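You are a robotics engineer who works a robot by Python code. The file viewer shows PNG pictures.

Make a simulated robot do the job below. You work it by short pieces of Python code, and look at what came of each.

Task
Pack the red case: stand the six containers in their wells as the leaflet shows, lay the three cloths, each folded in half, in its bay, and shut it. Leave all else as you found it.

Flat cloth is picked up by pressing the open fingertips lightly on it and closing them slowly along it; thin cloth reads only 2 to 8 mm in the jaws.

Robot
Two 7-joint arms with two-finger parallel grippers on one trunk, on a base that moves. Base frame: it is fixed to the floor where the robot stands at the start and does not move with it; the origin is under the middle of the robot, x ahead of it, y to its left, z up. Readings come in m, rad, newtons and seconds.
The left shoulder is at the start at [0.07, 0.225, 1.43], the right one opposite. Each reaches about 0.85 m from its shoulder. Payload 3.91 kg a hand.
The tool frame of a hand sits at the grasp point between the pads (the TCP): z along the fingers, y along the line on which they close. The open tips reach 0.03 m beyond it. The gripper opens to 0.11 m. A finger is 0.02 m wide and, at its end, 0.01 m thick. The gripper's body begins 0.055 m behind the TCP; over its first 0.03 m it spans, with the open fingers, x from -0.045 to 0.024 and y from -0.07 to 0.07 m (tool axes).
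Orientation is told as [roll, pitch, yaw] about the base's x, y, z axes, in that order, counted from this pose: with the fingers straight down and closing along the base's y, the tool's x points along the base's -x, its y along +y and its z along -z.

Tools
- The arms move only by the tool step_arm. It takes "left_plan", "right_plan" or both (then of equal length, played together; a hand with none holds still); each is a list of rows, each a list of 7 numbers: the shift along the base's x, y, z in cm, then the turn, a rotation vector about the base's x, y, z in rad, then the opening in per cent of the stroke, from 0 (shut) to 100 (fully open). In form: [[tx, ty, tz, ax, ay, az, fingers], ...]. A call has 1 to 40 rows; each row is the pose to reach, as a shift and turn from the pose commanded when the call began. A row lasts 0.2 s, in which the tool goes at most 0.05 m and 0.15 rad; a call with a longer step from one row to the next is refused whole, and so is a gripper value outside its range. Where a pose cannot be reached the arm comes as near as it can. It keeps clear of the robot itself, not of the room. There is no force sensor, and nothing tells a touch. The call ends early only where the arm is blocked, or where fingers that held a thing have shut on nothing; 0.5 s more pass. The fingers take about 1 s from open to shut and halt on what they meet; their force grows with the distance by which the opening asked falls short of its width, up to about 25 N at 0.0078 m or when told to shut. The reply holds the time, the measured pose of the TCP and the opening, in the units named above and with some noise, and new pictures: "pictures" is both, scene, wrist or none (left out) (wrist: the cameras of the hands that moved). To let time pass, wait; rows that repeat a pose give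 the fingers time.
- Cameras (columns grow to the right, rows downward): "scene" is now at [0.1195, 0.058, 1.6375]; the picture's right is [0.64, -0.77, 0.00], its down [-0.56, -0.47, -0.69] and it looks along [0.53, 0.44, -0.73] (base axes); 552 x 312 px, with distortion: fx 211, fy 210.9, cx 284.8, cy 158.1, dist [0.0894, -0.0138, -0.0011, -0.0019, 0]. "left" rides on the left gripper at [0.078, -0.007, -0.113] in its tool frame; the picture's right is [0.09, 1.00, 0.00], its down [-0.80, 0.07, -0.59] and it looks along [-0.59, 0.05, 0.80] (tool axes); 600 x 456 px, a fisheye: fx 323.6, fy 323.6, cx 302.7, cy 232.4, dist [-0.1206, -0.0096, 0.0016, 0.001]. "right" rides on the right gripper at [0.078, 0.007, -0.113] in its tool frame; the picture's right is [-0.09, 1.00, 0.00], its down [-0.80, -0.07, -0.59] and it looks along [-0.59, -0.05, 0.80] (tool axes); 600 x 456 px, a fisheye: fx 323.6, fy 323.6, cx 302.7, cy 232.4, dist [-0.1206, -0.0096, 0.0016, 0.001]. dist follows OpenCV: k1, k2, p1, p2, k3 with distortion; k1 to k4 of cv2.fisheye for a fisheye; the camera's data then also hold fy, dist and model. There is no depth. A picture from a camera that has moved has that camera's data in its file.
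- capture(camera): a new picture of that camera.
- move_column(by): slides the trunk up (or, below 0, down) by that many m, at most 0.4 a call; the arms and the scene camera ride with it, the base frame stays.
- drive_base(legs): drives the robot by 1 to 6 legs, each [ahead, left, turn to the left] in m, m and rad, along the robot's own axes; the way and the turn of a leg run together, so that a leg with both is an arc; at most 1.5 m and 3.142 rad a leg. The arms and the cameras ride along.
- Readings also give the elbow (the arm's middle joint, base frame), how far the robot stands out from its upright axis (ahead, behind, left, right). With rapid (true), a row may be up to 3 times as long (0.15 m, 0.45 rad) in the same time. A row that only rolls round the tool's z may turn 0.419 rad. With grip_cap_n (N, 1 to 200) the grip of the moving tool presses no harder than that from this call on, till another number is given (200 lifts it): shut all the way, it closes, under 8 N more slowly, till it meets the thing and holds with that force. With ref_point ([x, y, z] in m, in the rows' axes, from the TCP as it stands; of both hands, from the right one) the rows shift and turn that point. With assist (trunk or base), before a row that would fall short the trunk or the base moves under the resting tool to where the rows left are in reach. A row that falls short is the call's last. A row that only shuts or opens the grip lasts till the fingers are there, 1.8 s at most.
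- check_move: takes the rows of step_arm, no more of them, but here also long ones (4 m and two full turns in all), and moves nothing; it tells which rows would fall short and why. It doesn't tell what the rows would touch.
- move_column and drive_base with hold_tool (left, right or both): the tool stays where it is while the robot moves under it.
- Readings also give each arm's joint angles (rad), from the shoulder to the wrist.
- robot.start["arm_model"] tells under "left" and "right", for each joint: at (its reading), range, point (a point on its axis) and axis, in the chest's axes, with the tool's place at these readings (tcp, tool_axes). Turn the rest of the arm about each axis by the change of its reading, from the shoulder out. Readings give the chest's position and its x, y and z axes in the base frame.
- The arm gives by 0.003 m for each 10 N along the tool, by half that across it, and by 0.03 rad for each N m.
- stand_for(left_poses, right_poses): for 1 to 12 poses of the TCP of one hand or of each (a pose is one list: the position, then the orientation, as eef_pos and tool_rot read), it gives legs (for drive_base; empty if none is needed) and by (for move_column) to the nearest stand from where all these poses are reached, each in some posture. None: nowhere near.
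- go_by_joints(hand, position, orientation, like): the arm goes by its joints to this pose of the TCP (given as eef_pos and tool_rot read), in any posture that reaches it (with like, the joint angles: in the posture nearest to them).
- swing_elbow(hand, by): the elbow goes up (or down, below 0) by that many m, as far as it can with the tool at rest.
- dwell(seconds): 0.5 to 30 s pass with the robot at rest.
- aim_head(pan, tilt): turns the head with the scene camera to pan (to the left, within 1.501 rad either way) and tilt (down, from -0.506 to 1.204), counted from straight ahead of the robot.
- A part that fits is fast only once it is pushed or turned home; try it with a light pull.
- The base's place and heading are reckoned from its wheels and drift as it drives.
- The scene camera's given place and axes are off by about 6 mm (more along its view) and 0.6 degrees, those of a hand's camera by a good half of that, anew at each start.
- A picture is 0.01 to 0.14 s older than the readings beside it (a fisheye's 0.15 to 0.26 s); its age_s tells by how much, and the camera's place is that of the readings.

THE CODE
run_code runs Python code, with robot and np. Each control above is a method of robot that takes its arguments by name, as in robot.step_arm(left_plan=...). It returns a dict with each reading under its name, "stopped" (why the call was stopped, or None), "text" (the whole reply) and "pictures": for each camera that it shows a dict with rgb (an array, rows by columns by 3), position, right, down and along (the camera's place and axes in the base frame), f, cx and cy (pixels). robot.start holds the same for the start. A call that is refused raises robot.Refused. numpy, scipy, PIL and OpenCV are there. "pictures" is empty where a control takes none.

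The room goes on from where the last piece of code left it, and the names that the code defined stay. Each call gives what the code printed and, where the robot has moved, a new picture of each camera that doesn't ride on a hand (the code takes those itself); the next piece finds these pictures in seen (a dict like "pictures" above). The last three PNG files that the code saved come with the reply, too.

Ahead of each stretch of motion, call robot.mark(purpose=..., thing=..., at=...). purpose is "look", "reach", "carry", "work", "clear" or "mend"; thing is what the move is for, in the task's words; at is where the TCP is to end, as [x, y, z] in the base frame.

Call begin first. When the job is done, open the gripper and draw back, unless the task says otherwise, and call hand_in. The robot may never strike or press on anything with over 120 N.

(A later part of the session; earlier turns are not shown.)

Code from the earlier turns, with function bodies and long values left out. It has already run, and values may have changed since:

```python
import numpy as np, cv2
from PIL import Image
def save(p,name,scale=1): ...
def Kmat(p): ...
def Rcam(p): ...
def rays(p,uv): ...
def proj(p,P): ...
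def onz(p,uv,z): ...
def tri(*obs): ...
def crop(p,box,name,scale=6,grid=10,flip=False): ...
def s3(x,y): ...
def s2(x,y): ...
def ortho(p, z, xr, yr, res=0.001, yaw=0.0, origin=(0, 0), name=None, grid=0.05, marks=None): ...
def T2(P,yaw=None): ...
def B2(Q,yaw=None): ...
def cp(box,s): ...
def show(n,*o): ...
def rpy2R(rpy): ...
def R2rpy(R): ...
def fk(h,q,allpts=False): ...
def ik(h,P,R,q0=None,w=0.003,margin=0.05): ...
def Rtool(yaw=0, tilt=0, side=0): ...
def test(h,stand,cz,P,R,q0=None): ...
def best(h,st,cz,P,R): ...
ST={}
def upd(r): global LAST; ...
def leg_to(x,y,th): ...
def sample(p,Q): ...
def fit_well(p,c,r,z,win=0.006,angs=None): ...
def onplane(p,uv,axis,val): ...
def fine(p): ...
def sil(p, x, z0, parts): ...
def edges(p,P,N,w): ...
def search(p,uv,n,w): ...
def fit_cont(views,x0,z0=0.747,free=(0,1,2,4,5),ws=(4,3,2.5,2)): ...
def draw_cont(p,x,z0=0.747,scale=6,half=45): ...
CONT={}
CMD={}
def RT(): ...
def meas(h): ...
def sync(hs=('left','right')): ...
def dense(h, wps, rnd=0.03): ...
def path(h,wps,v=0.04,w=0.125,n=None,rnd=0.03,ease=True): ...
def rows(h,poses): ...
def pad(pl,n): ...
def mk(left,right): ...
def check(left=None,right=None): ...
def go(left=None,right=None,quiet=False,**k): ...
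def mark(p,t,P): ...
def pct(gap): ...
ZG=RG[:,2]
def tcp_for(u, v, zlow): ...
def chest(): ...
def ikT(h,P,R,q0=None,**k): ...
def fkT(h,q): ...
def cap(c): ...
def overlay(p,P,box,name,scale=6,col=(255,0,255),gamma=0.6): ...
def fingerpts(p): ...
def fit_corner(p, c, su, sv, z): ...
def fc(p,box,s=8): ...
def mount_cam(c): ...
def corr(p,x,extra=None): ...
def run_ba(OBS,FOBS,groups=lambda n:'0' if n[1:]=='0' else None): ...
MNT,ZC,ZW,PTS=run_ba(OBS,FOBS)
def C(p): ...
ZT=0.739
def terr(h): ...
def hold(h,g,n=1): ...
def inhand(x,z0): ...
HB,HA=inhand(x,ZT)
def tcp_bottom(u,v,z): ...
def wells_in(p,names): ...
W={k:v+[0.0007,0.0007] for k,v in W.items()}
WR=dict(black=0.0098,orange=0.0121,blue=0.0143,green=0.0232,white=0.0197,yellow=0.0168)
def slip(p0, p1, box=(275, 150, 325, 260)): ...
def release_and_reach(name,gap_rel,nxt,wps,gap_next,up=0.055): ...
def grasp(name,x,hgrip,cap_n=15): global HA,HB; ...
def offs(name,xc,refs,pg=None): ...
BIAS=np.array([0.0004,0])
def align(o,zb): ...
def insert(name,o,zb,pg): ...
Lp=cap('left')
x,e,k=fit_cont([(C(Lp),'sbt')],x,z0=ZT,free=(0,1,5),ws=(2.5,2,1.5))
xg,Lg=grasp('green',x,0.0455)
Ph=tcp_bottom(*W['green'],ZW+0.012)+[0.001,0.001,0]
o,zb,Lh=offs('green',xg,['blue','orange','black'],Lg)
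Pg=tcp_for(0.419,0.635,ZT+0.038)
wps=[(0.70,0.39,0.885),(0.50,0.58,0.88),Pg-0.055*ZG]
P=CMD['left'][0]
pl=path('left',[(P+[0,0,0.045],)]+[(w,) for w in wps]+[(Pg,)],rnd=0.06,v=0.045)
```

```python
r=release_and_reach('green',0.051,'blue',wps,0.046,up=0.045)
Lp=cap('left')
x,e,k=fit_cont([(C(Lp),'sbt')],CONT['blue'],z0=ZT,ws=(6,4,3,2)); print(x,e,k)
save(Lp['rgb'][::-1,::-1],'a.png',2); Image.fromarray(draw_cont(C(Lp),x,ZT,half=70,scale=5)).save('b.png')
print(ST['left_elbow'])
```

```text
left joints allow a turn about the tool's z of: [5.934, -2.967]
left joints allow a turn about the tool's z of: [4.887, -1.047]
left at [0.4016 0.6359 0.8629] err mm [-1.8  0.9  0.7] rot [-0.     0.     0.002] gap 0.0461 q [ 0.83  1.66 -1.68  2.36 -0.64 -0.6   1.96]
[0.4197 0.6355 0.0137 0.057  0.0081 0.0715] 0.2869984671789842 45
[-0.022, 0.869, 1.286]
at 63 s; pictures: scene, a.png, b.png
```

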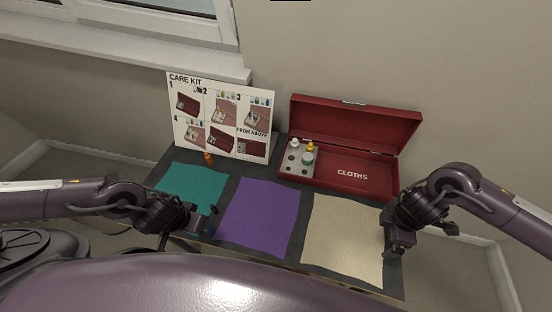

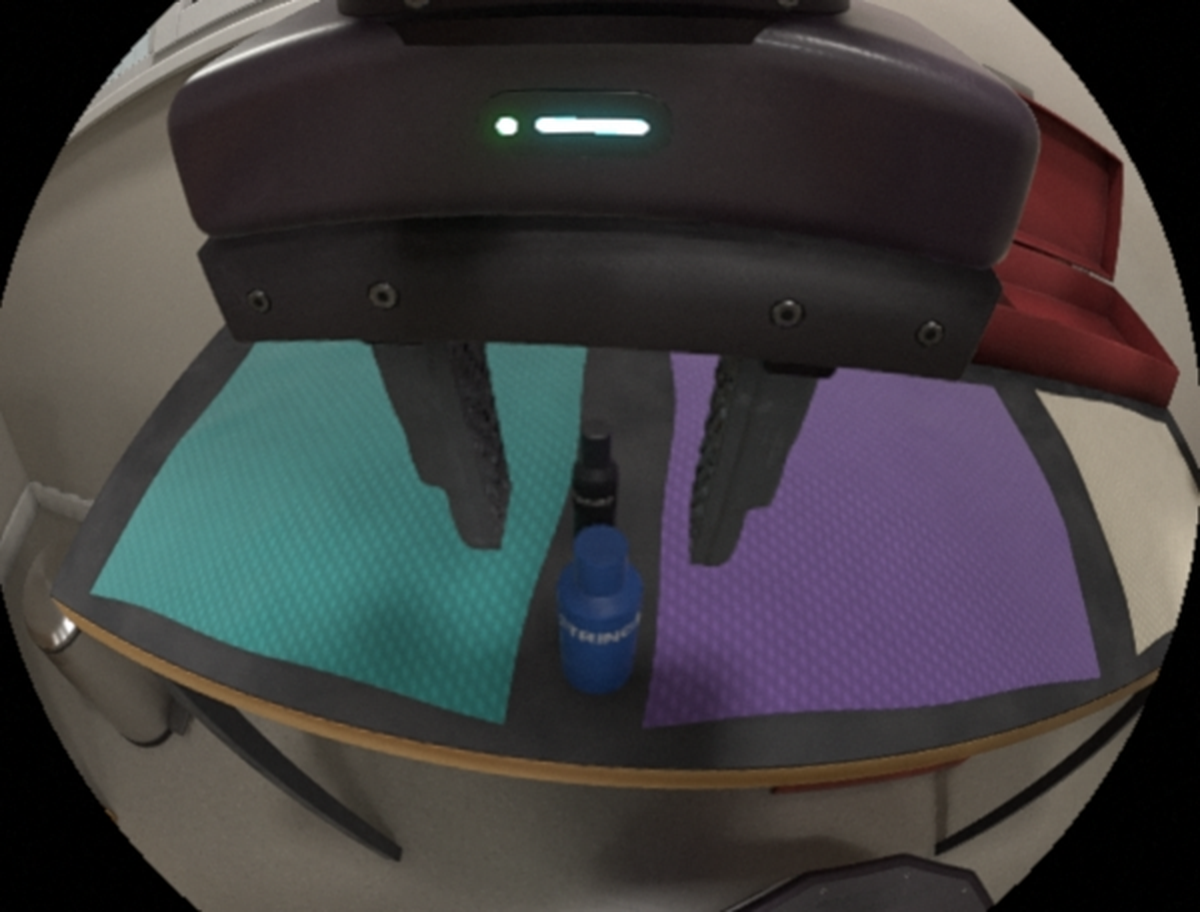

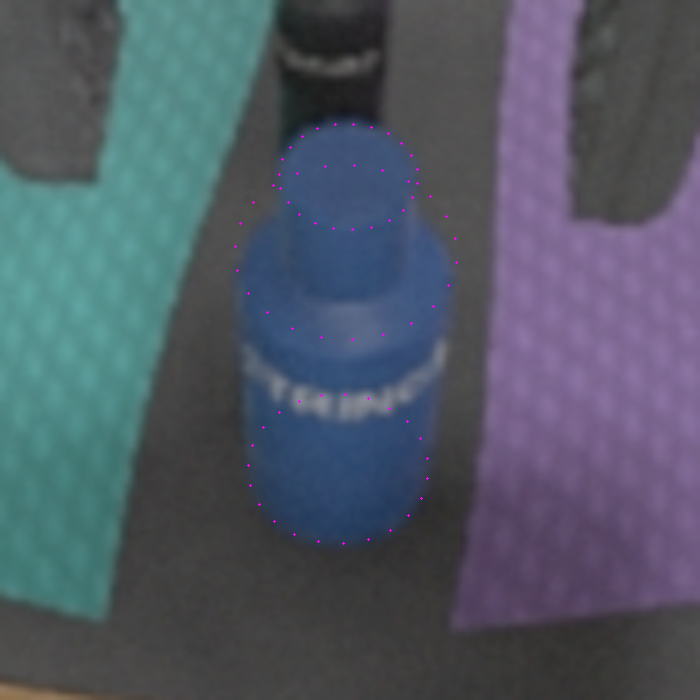

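```python
xb,Lg=grasp('blue',x,0.036)
Ph=tcp_bottom(*W['blue'],ZW+0.012)+[0.002,0.0005,0]; P=CMD['left'][0]
pl=path('left',[(P+[0,0,0.07],),(Ph+[-0.01,0,0.05],),(Ph,)],rnd=0.04,v=0.045); print(len(pl)); r=check(pl)
if 'every row' in r['text'] and 0.022<ST['left_finger_gap']<0.03:
    mark('carry','blue container',tcp_bottom(*W['blue'],0.745))
    go(pl)
    o,zb,Lh=offs('blue',xb,['orange','black'],Lg)
    align(o,zb)
    o,zb,Lh=offs('blue',xb,['orange','black'],Lg)
    if np.linalg.norm(o+BIAS)<0.0015: insert('blue',o,zb,Lh)
```

```text
left joints allow a turn about the tool's z of: [4.887, -1.047]
left at [0.4146 0.6353 0.8068] err mm [-2.8  0.7  1.1] rot [-0.002 -0.002  0.001] gap 0.0259 q [ 0.76  1.5  -1.72  2.18 -0.48 -0.62  1.89]
in hand [0.4199 0.6355 0.0137 0.057  0.0081 0.0722] 0.44584427714251745 25
[0.009  0.0003 0.0674] [-0.2094 -0.002  -0.9778]
13
every row is in reach
left joints allow a turn about the tool's z of: [5.76, -3.316]
left at [0.7552 0.4286 0.8539] err mm [-1.7 -0.2  1.3] rot [-0.002 -0.002  0.001] gap 0.0259 q [ 1.24  0.32 -1.55  1.   -1.14 -0.34  2.18]
wells shift [0.3 0.7] 2 foot [0.7606 0.4288 0.7861] outline vs grasp [-0.3 -0.1] to go mm [-0.05  0.52] slip [-0.  -0.2]
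left joints allow a turn about the tool's z of: [5.76, -3.316]
left at [0.7547 0.4292 0.8424] err mm [-2.7 -0.2  0.1] rot [ 0.    -0.002  0.   ] gap 0.0259 q [ 1.22  0.31 -1.56  0.97 -1.11 -0.34  2.16]
wells shift [-0.1 -0.4] 2 foot [0.76   0.4295 0.7746] outline vs grasp [-0.1 -0.3] to go mm [ 0.1 -1.3] slip [ 0.01 -0.3 ]
left joints allow a turn about the tool's z of: [5.76, -3.316]
left at [0.7559 0.428  0.8327] err mm [-1.9 -0.   0.4] rot [ 0.    -0.002  0.001] gap 0.0259 q [ 1.2   0.29 -1.57  0.94 -1.09 -0.34  2.14]
entered: foot [0.7612 0.4284 0.7649] [0.7602 0.4287] slip [0.01 0.05]
left joints allow a turn about the tool's z of: [5.76, -3.142]
left at [0.7558 0.4273 0.8131] err mm [-2.  -0.7  1. ] rot [ 0.    -0.002  0.001] gap 0.0259 q [ 1.18  0.26 -1.58  0.88 -1.05 -0.34  2.11]
down: foot [0.7611 0.4277 0.7453] [0.7602 0.4287] slip [0.16 0.14]
at 71 s; pictures: scene, c.png, b.png, a.png
```

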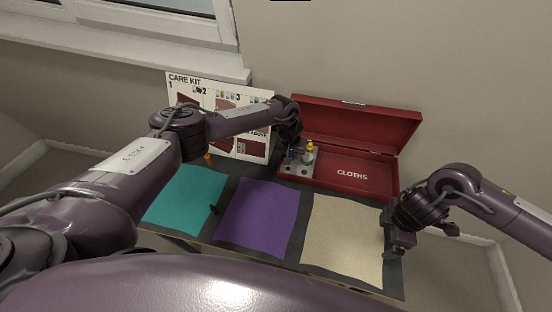

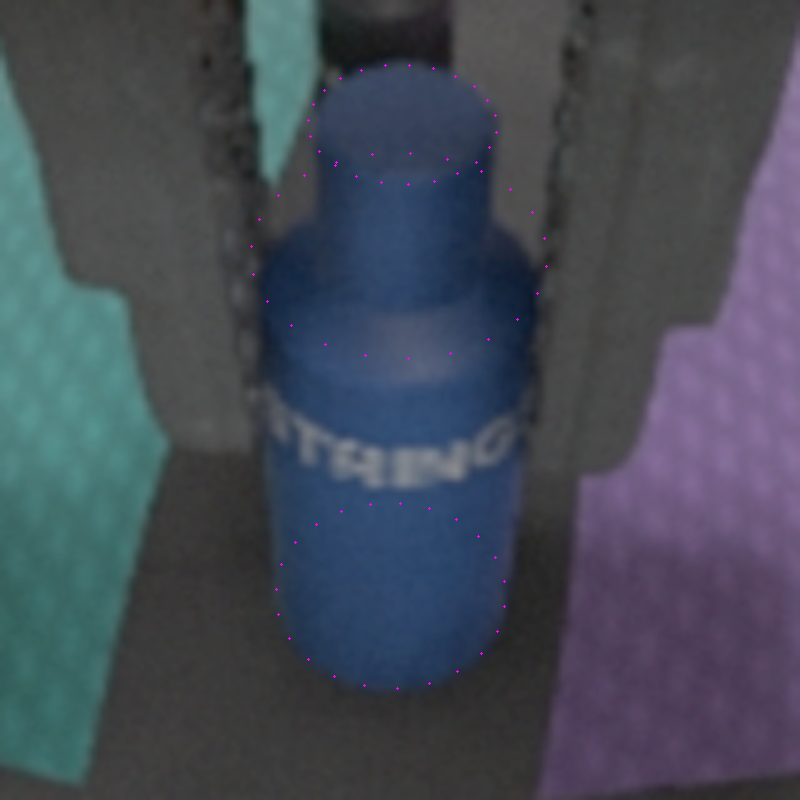

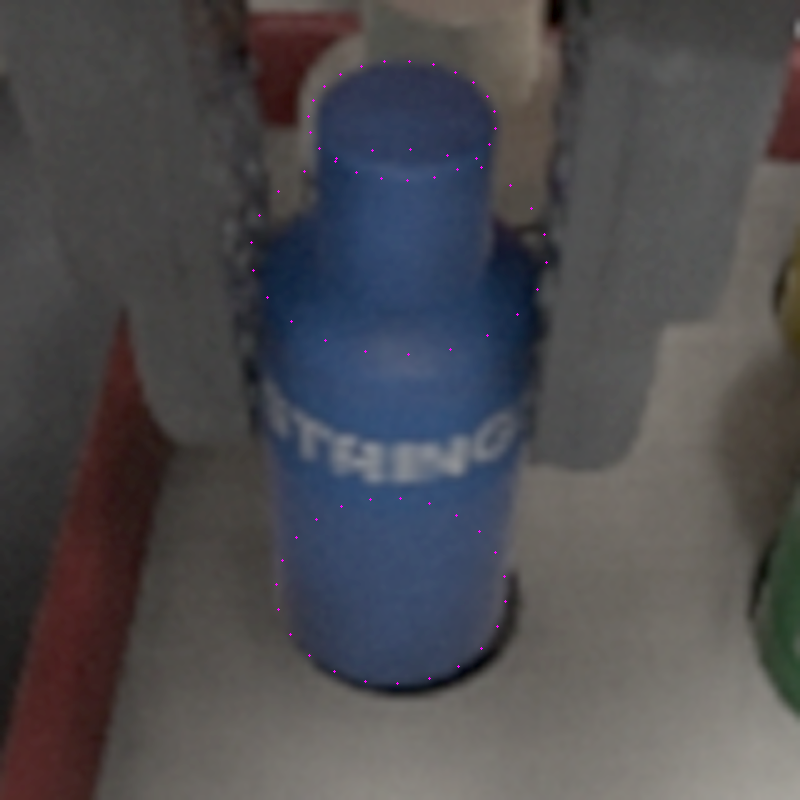

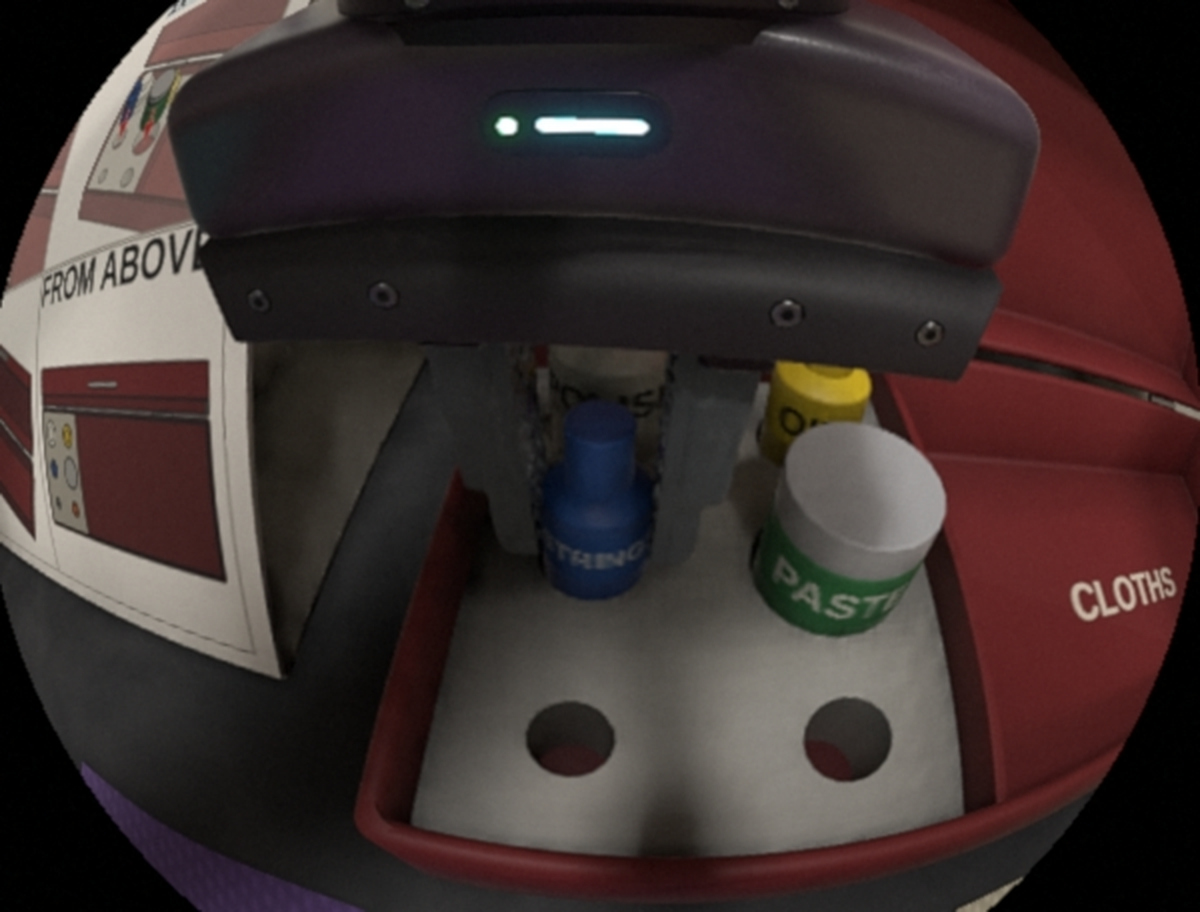

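```python
print(wells_in(cap('left'),['orange','black']))
Pg=tcp_for(0.676,0.7555,ZT+0.035)
r=release_and_reach('blue',0.033,'orange',[(0.665,0.455,0.885),(0.655,0.70,0.88),Pg-0.055*ZG],0.042,up=0.055)
Lp=cap('left')
x,e,k=fit_cont([(C(Lp),'sbt')],CONT['orange'],z0=ZT,ws=(6,4,3,2)); print(x,e,k)
save(Lp['rgb'][::-1,::-1],'a.png',2); Image.fromarray(draw_cont(C(Lp),x,ZT,half=70,scale=5)).save('b.png')
```

```text
orange [0.7063 0.3633] d mm [0.3 0.3] r 0.012 0.0 72
   black [0.7066 0.4288] d mm [ 0.4 -0.1] r 0.0098 1e-05 72
{'orange': array([0.7063, 0.3633]), 'black': array([0.7066, 0.4288])}
left joints allow a turn about the tool's z of: [5.76, -3.491]
left joints allow a turn about the tool's z of: [5.061, -1.396]
left at [0.6586 0.7547 0.8595] err mm [-1.8 -0.8  0.3] rot [0.002 0.    0.001] gap 0.0418 q [ 1.15  1.17 -1.54  1.39 -0.98 -0.14  1.76]
[0.6774 0.7551 0.0115 0.05   0.007  0.0677] 0.1898746282383996 45
at 76 s; pictures: scene, a.png, b.png
```

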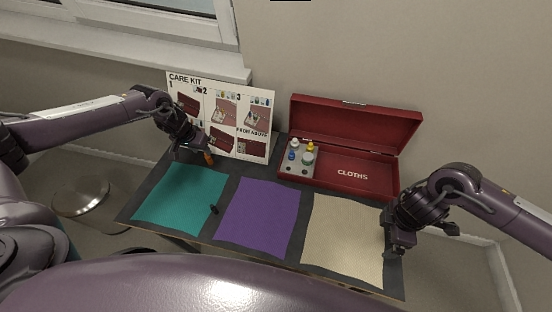

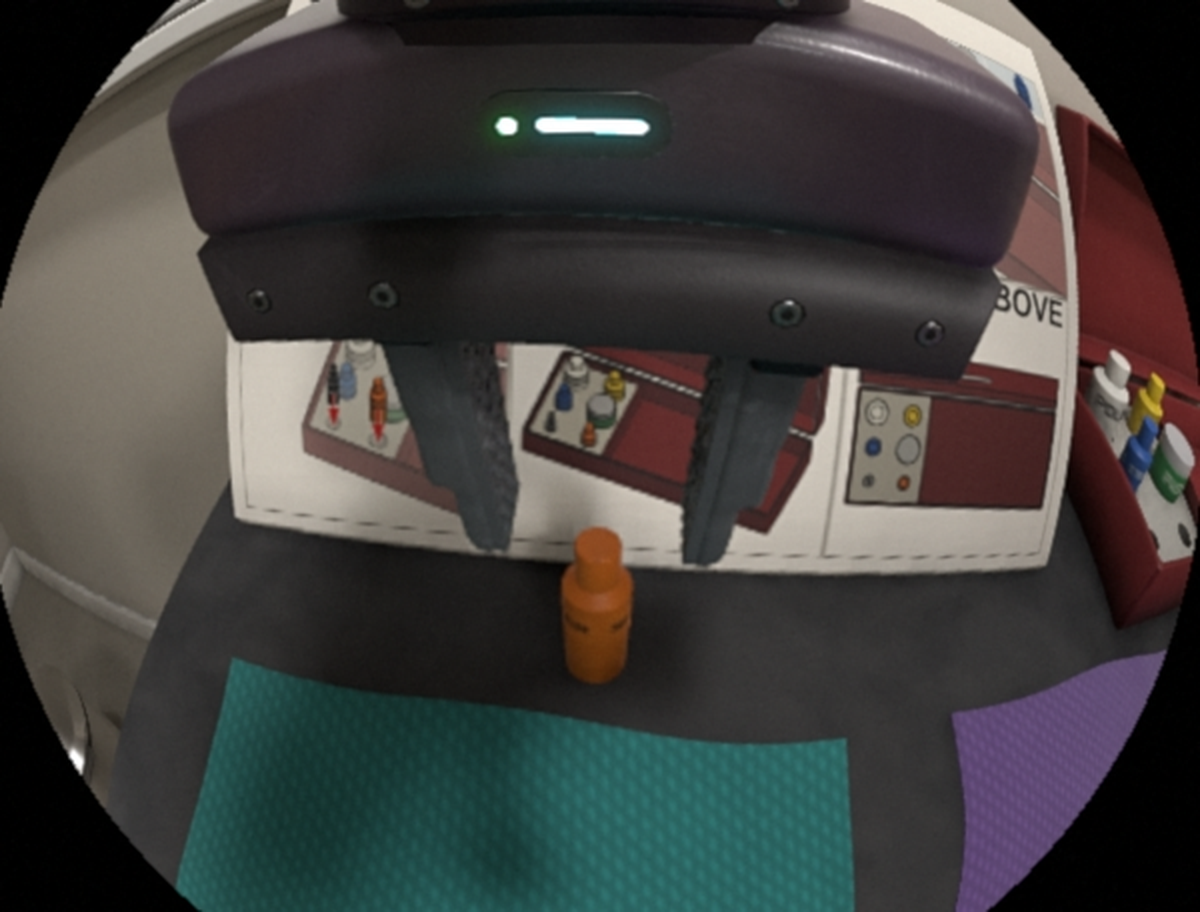

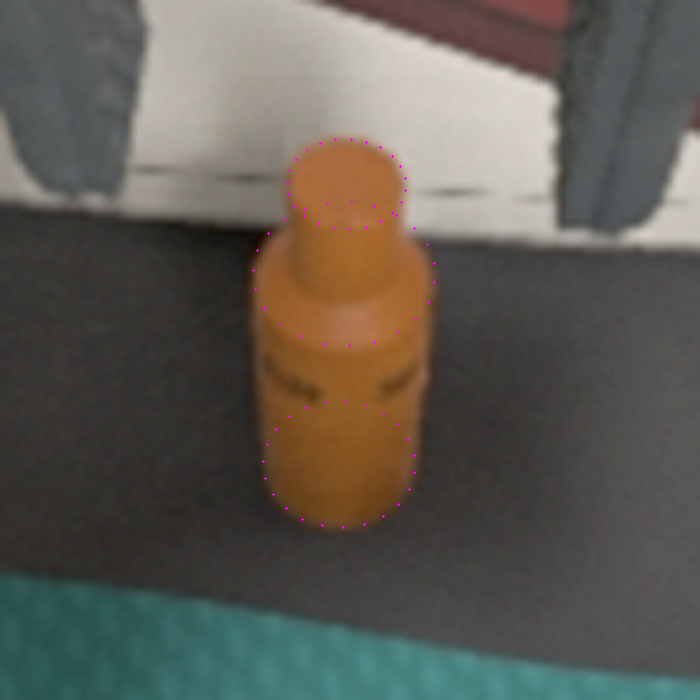

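```python
xo,Lg=grasp('orange',x,0.033)
Ph=tcp_bottom(*W['orange'],ZW+0.012)+[0.002,0.0005,0]; P=CMD['left'][0]
pl=path('left',[(P+[-0.005,0,0.078],),((0.675,0.47,P[2]+0.082),),(Ph+[0,0,0.036],),(Ph,)],rnd=0.035,v=0.045); print(len(pl)); r=check(pl)
if 'every row' in r['text'] and 0.018<ST['left_finger_gap']<0.026:
    mark('carry','orange container',tcp_bottom(*W['orange'],0.745))
    go(pl)
    o,zb,Lh=offs('orange',xo,['black'],Lg)
    align(o,zb)
    o,zb,Lh=offs('orange',xo,['black'],Lg)
    if np.linalg.norm(o+BIAS)<0.0015: insert('orange',o,zb,Lh)
```

```text
left joints allow a turn about the tool's z of: [5.061, -1.571]
left at [0.6732 0.7551 0.8039] err mm [-1.9 -0.8  0.8] rot [0.002 0.    0.001] gap 0.0216 q [ 1.06  1.03 -1.55  1.19 -0.87 -0.11  1.7 ]
in hand [0.6772 0.7559 0.0115 0.05   0.007  0.0682] 0.22186186088773177 25
[0.0096 0.0006 0.0643] [-0.2075  0.002  -0.9782]
13
every row is in reach
left joints allow a turn about the tool's z of: [5.934, -3.142]
left at [0.7022 0.3623 0.8506] err mm [-1.8 -0.5  0.9] rot [0.002 0.    0.001] gap 0.0212 q [ 1.19  0.26 -1.54  1.16 -1.2  -0.47  2.38]
wells shift [0.9 1.2] 1 foot [0.7062 0.3631 0.7857] outline vs grasp [ 0.2 -0.5] to go mm [0.78 1.06] slip [-1.13  0.49]
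left joints allow a turn about the tool's z of: [5.934, -2.967]
left at [0.7036 0.3638 0.8403] err mm [-1.7 -0.   0.5] rot [0.002 0.    0.001] gap 0.0212 q [ 1.18  0.26 -1.54  1.13 -1.18 -0.47  2.35]
wells shift [-0.9 -1.3] 1 foot [0.7076 0.3646 0.7754] outline vs grasp [ 0.1 -0.6] to go mm [-2.38 -2.94] slip [-1.21  0.46]
at 83 s; pictures: scene, c.png, a.png, b.png
```

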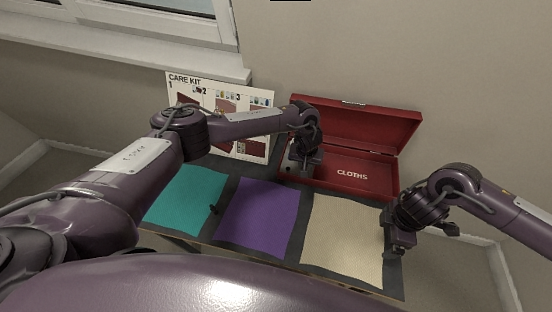

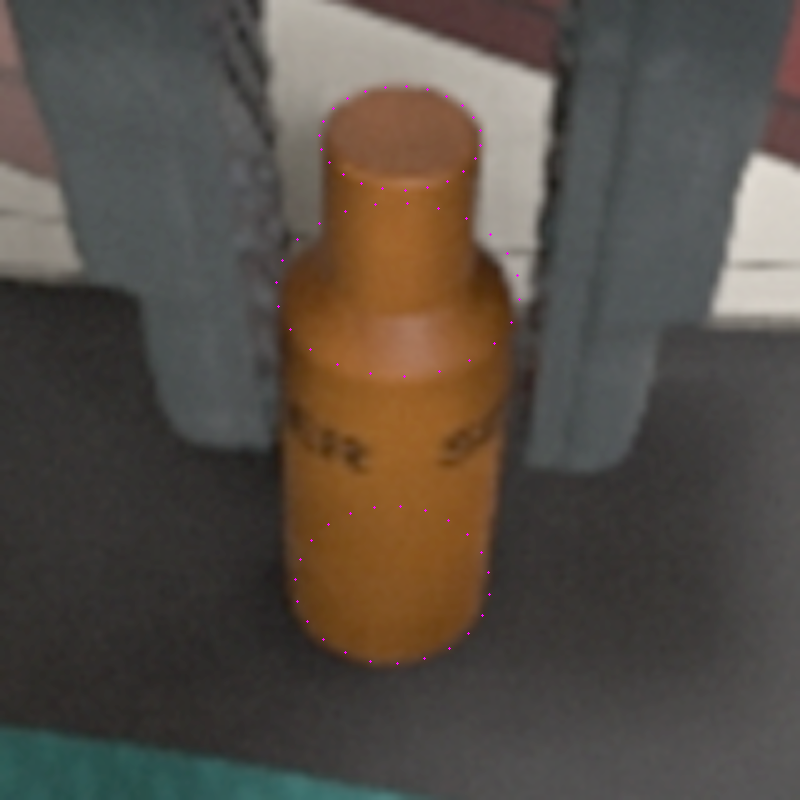

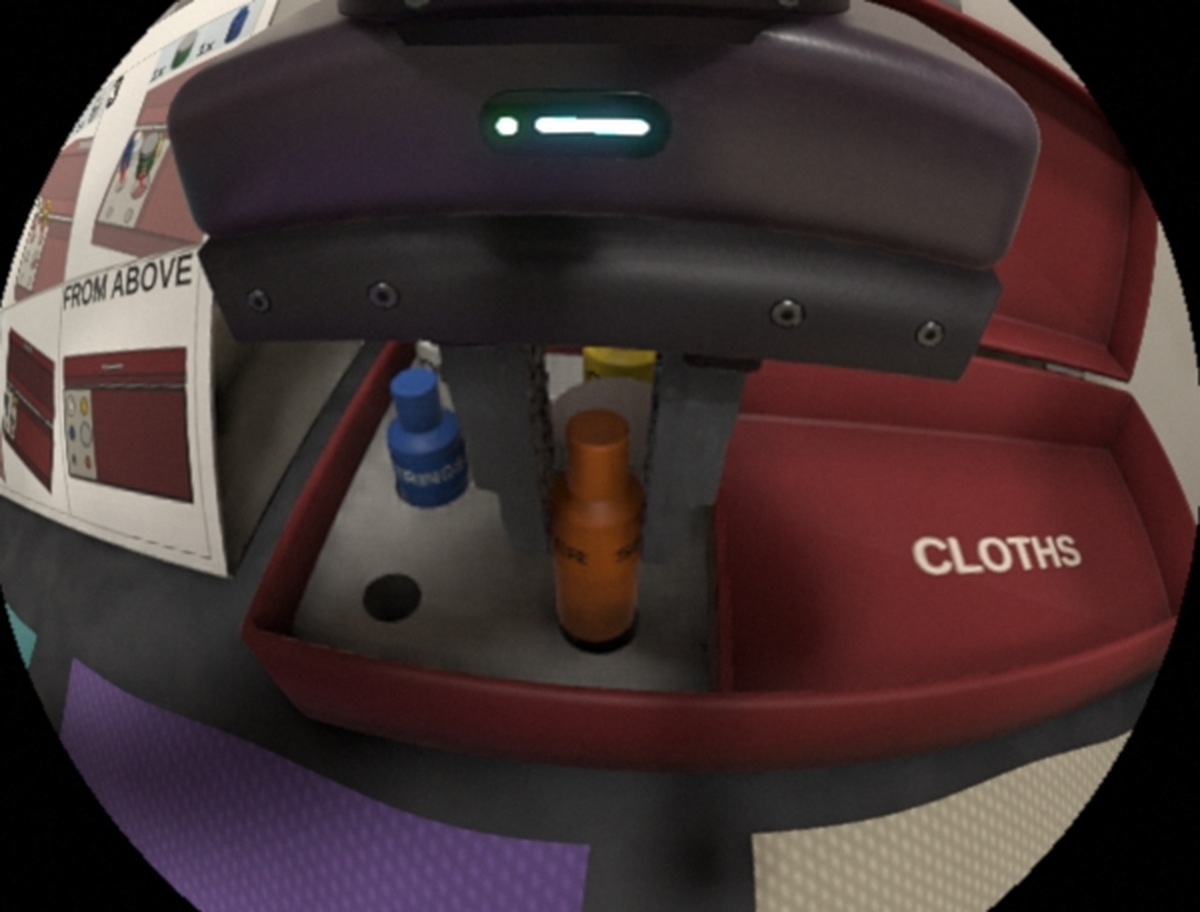

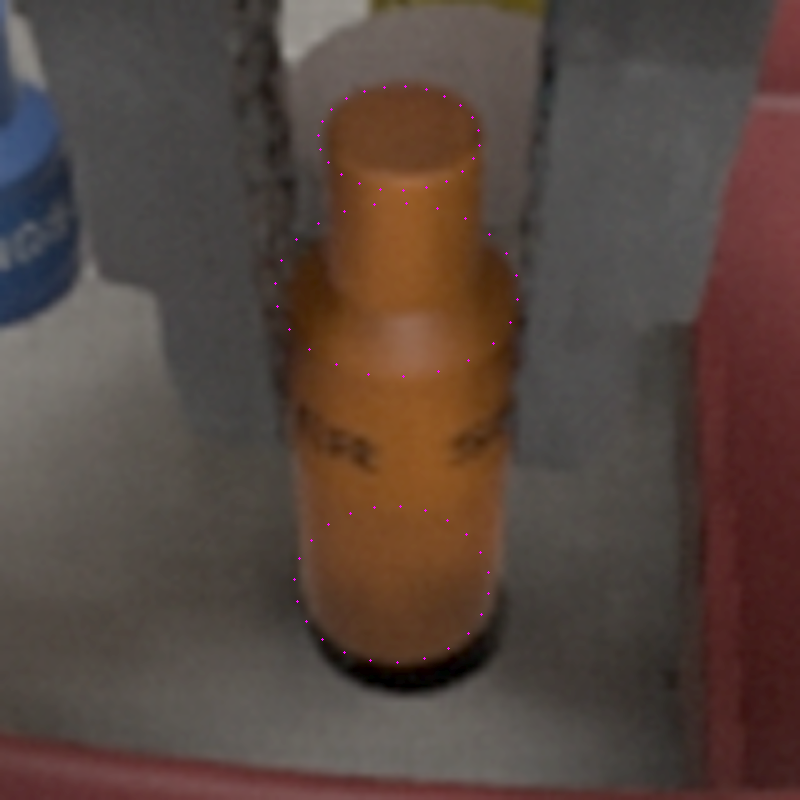

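```python
HB[1]=0.0001
for i in range(2):
    o,zb,Lh=offs('orange',xo,['black'],Lg)
    print(fit_well(C(Lh),W['orange'],WR['orange'],ZW,win=0.003,angs=np.linspace(np.pi-1.3,np.pi+1.3,30)),W['orange'],Lh['position'],Lh['age_s'])
```

```text
wells shift [-0.9 -1.3] 1 foot [0.7076 0.3641 0.7754] outline vs grasp [ 0.1 -0.1] to go mm [-2.37 -2.44] slip [-1.04  0.39]
(array([0.7052, 0.3626]), np.float64(0.01187236669559751), np.float64(1.3184433266023171e-05), np.int64(29)) [0.7061 0.3629] [0.4875 0.5039 0.9344] 0.213
wells shift [-0.9 -1.3] 1 foot [0.7076 0.3641 0.7754] outline vs grasp [ 0.1 -0.1] to go mm [-2.39 -2.46] slip [-1.07  0.53]
(array([0.7052, 0.3626]), np.float64(0.011921070764332877), np.float64(4.822636445601762e-06), np.int64(28)) [0.7061 0.3629] [0.4875 0.5039 0.9344] 0.213
at 83 s; pictures: a.png, b.png
```

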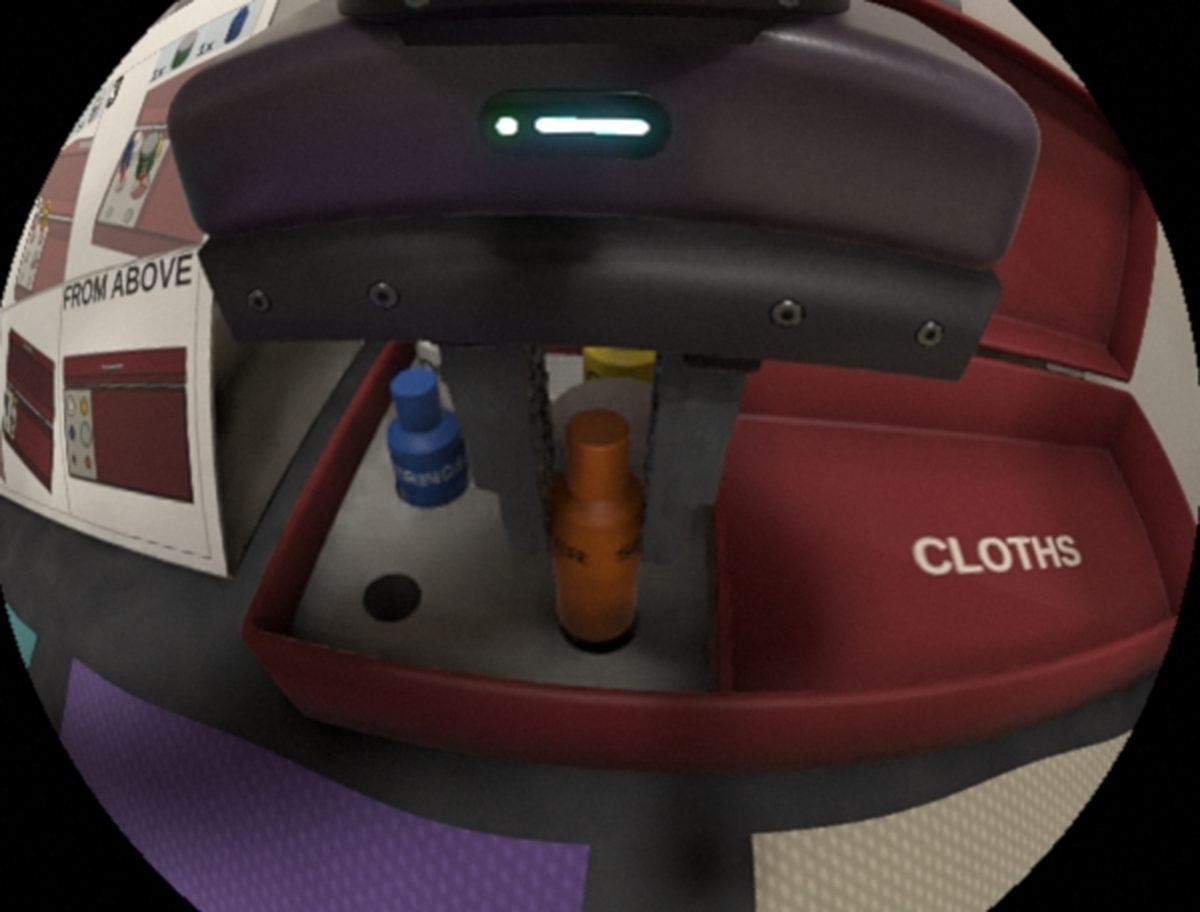

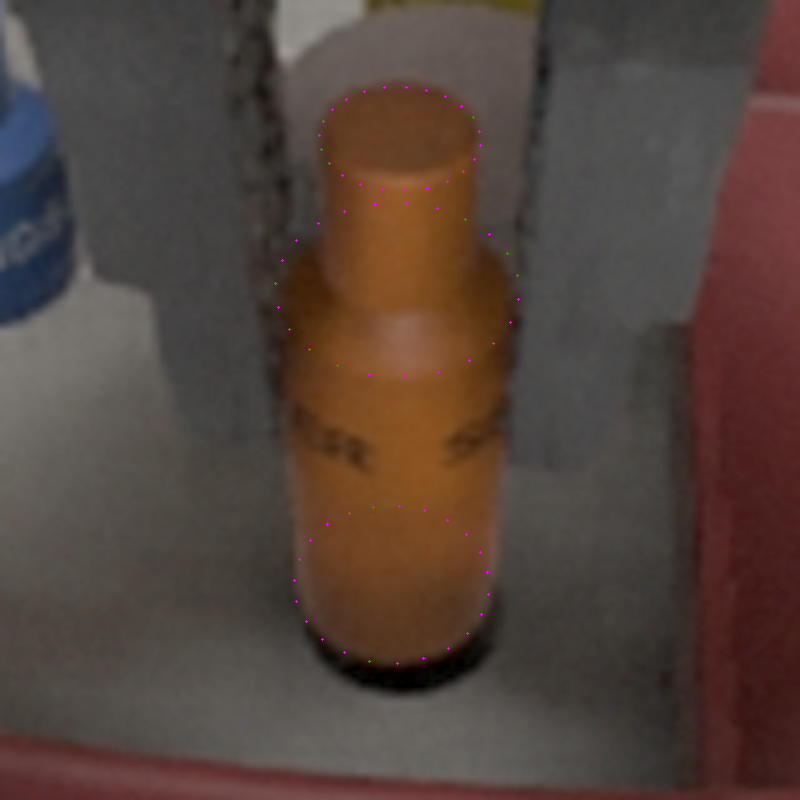

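```python
upd(robot.dwell(seconds=0.5)); print(meas('left')[0],terr('left'))
o,zb,Lh=offs('orange',xo,['black'],Lg)
cw=fit_well(C(Lh),W['orange'],WR['orange'],ZW,win=0.003,angs=np.linspace(np.pi-1.3,np.pi+1.3,30)); print(cw,W['orange'],Lh['position'],Lh['age_s'])
```

```text
[0.7033 0.3637 0.8404] [-0.0019 -0.0002  0.0006]
wells shift [ 0.5 -0.2] 1 foot [0.7073 0.3639 0.7755] outline vs grasp [0.1 0. ] to go mm [-0.73 -1.21] slip [-1.03  0.53]
(array([0.7069, 0.3627]), np.float64(0.012331945233543619), np.float64(7.049976545277226e-06), np.int64(27)) [0.7061 0.3629] [0.4873 0.5038 0.9345] 0.19
at 84 s; pictures: scene, a.png, b.png
```

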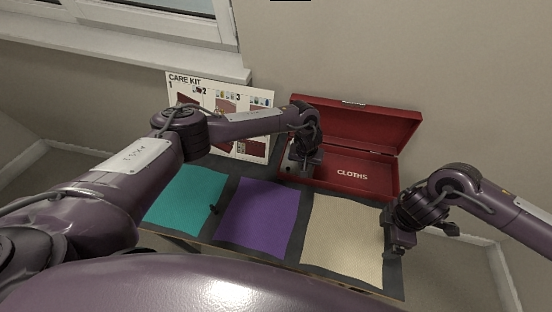

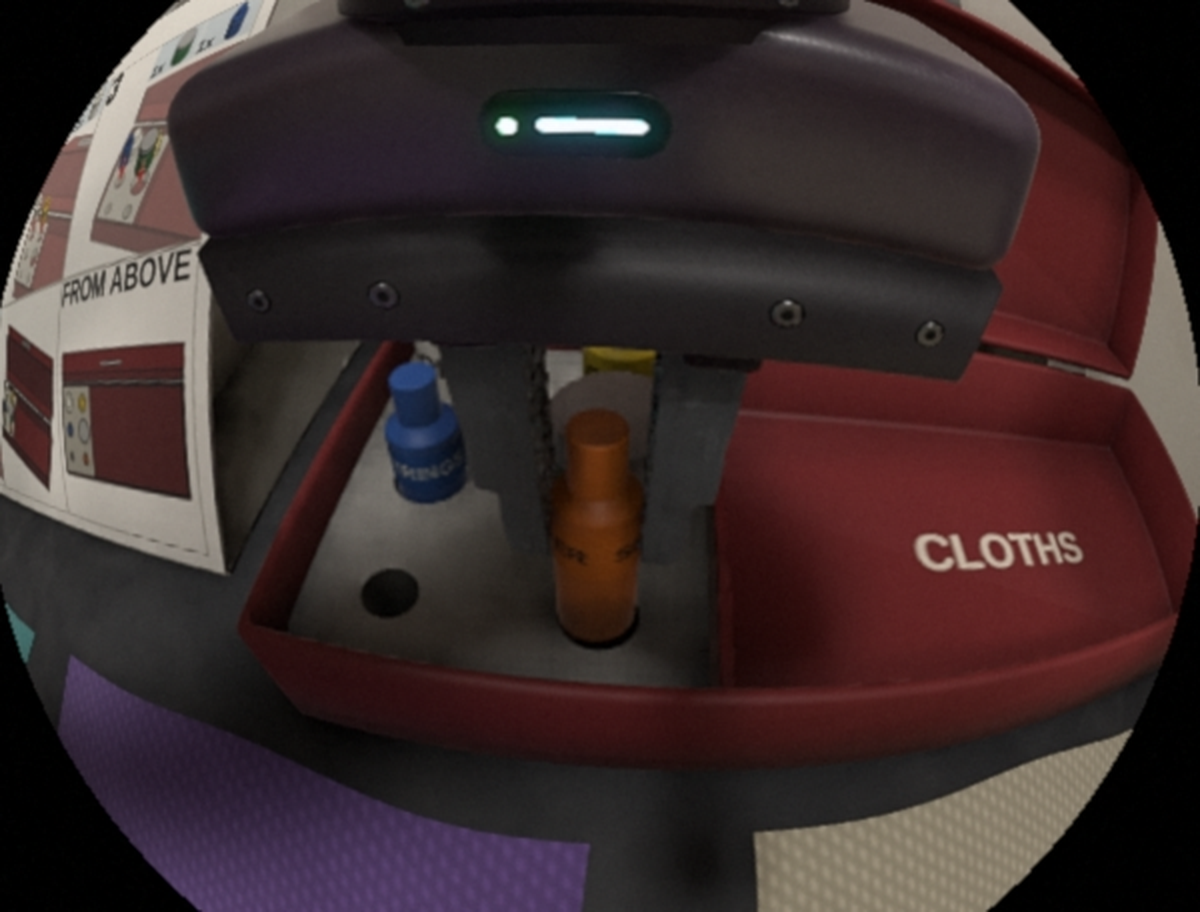

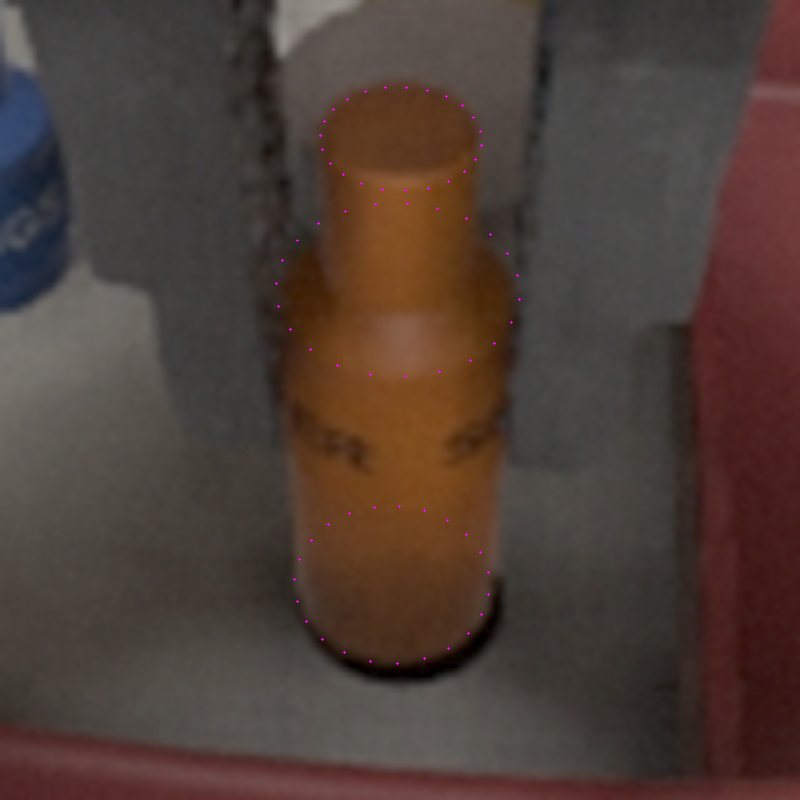

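```python
ok=insert('orange',o,zb,Lh)
if ok:
    Pg=tcp_for(0.4815,0.6415,ZT+0.032)
    r=release_and_reach('orange',0.029,'black',[(0.64,0.42,0.875),(0.50,0.60,0.87),Pg-0.055*ZG],0.036,up=0.05)
    Lp=cap('left')
    x,e,k=fit_cont([(C(Lp),'sbt')],CONT['black'],z0=ZT,ws=(5,4,3,2)); print(x,e,k)
    save(Lp['rgb'][::-1,::-1],'c.png',2); Image.fromarray(draw_cont(C(Lp),x,ZT,half=70,scale=5)).save('b.png')
```

```text
left joints allow a turn about the tool's z of: [5.934, -2.967]
left at [0.7026 0.3617 0.8309] err mm [-2.3 -0.9  1.1] rot [0.002 0.    0.001] gap 0.0212 q [ 1.18  0.24 -1.58  1.12 -1.14 -0.45  2.36]
entered: foot [0.7066 0.3619 0.766 ] [0.7061 0.3629] slip [ 0.17 -0.01]
left joints allow a turn about the tool's z of: [5.934, -2.793]
left at [0.7029 0.3624 0.8096] err mm [-2.1 -0.3  1.1] rot [ 0.002  0.    -0.001] gap 0.0212 q [ 1.15  0.22 -1.6   1.06 -1.09 -0.45  2.32]
down: foot [0.7068 0.3626 0.7447] [0.7061 0.3629] slip [ 0.19 -0.06]
left joints allow a turn about the tool's z of: [5.934, -3.142]
left joints allow a turn about the tool's z of: [5.061, -0.873]
left at [0.4637 0.6407 0.8566] err mm [-2.2 -0.8  0.4] rot [ 0.    -0.002  0.   ] gap 0.0364 q [ 0.94  1.51 -1.63  2.2  -0.8  -0.52  2.06]
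[0.4805 0.6411 0.0082 0.05   0.0063 0.0647] 0.3370961036331015 42
at 91 s; pictures: scene, a.png, c.png, b.png
```

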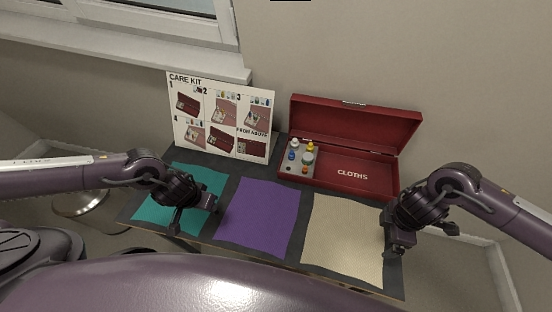

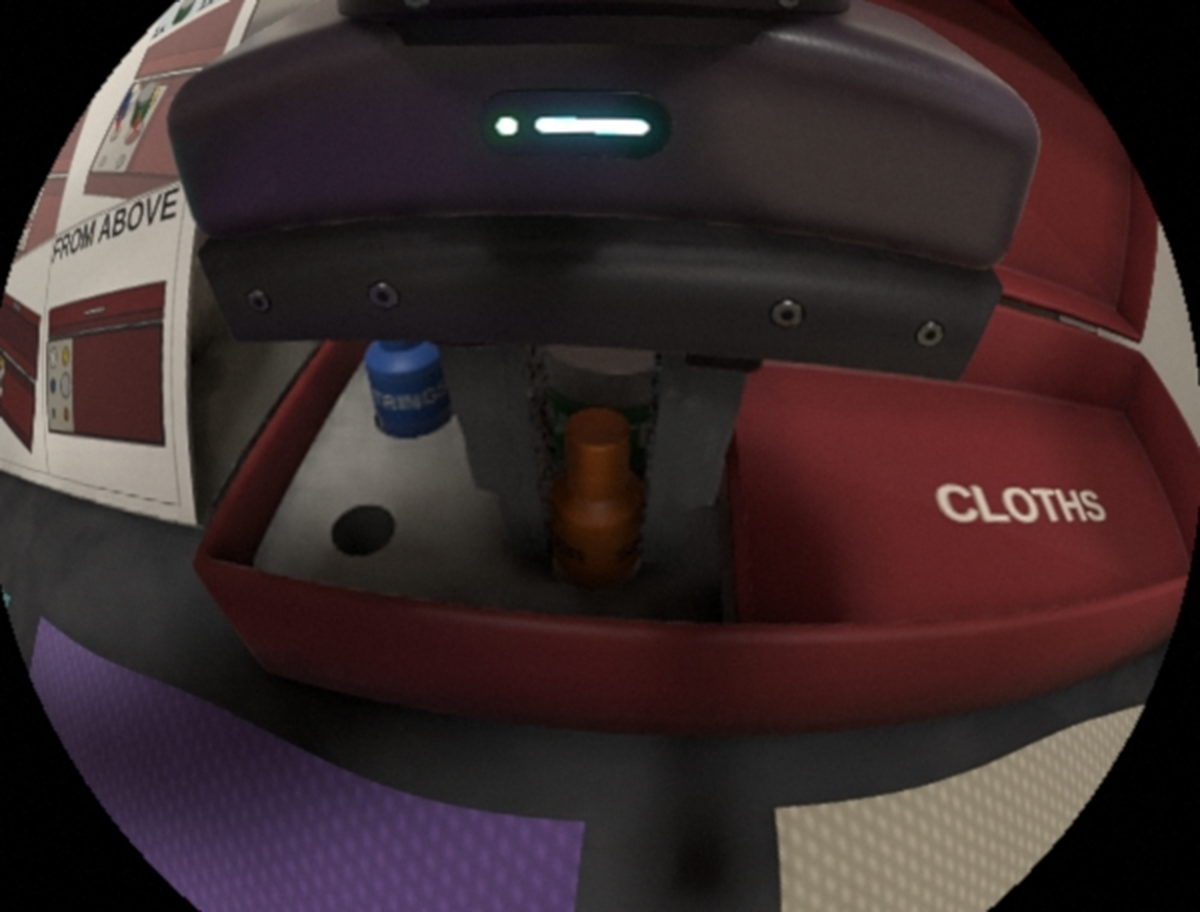

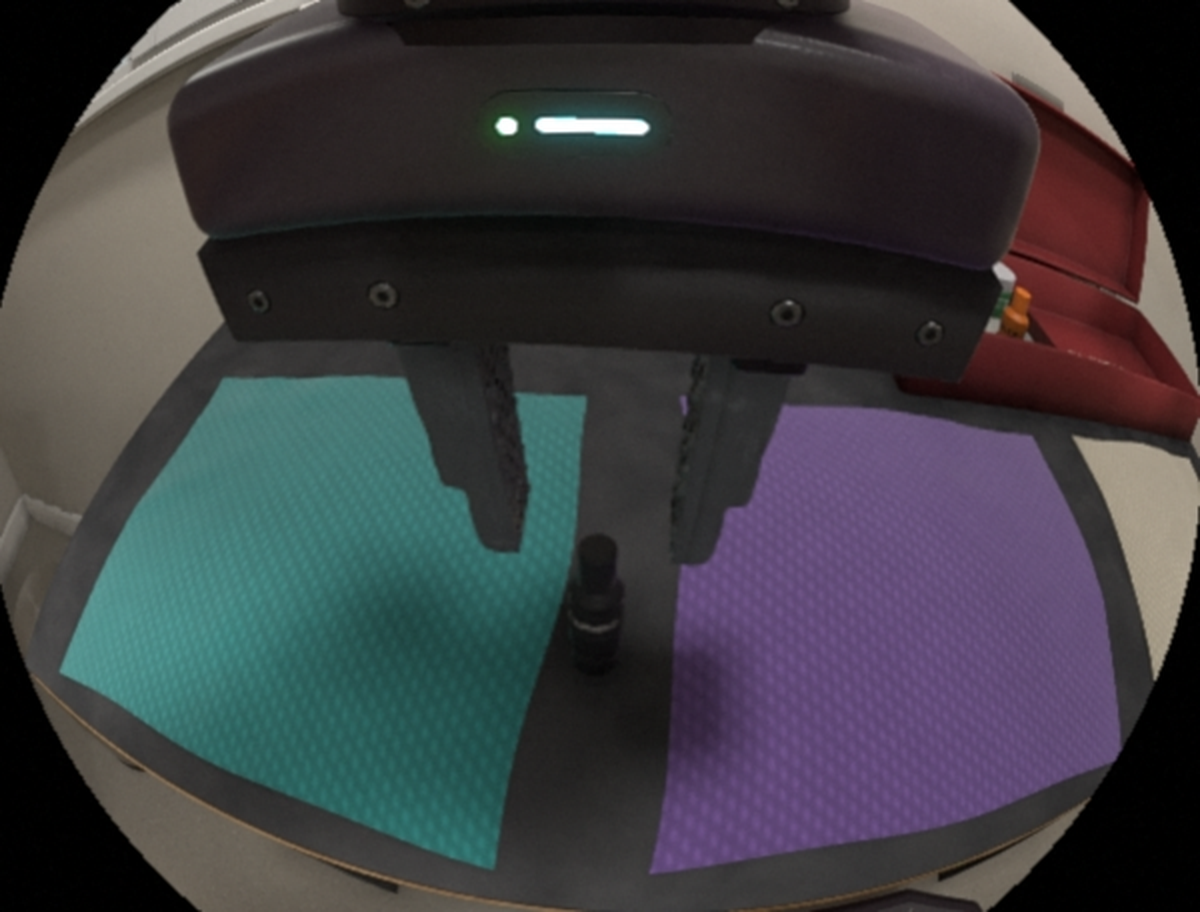

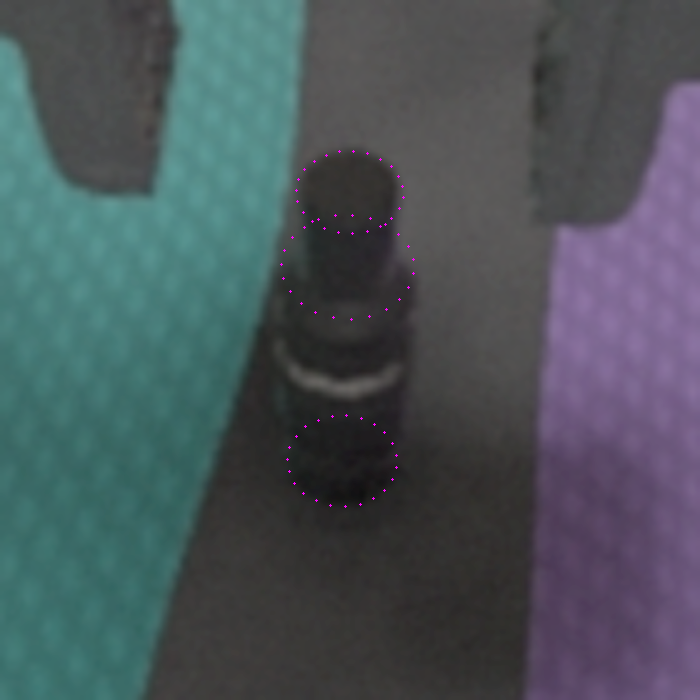

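```python
x=np.array([0.4810,0.6411,0.009,0.043,0.0058,0.0645])
xk,Lg=grasp('black',x,0.0315)
HB[1]=0.0001
Ph=tcp_bottom(*W['black'],ZW+0.010)+[0.002,0.0005,0]; P=CMD['left'][0]
pl=path('left',[(P+[0.01,-0.01,0.07],),(Ph+[-0.005,0,0.04],),(Ph,)],rnd=0.035,v=0.045); print(len(pl)); r=check(pl)
if 'every row' in r['text'] and 0.013<ST['left_finger_gap']<0.021:
    mark('carry','black container',tcp_bottom(*W['black'],0.745))
    go(pl)
    upd(robot.dwell(seconds=0.5))
    o,zb,Lh=offs('black',xk,[],Lg)
    cw=fit_well(C(Lh),W['black'],WR['black'],ZW,win=0.003,angs=np.linspace(np.pi-1.3,np.pi+1.3,30)); print(cw,W['black'])
```

```text
left joints allow a turn about the tool's z of: [5.061, -1.047]
left at [0.477  0.6411 0.8024] err mm [-2.1 -0.9  0.9] rot [-0.002  0.001 -0.   ] gap 0.0169 q [ 0.86  1.38 -1.66  2.02 -0.66 -0.53  1.97]
in hand [0.4822 0.6416 0.009  0.043  0.0058 0.0641] 0.2875648285140599 21
[0.008  0.0007 0.0631] [-0.2065 -0.002  -0.9784]
10
every row is in reach
left joints allow a turn about the tool's z of: [5.934, -3.491]
left at [0.701  0.4278 0.8465] err mm [-1.8 -1.5  0.3] rot [ 0.    -0.004  0.   ] gap 0.0169 q [ 1.18  0.45 -1.54  1.28 -1.16 -0.45  2.31]
wells shift [0. 0.] 0 foot [0.7065 0.4276 0.7831] outline vs grasp [0.1 0.3] to go mm [-0.39  1.38] slip [ 0.06 -0.28]
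(array([0.7071, 0.4286]), np.float64(0.009991848230123121), np.float64(1.3783952701989198e-05), np.int64(30)) [0.7061 0.4289]
at 96 s; pictures: scene, c.png, a.png, b.png
```

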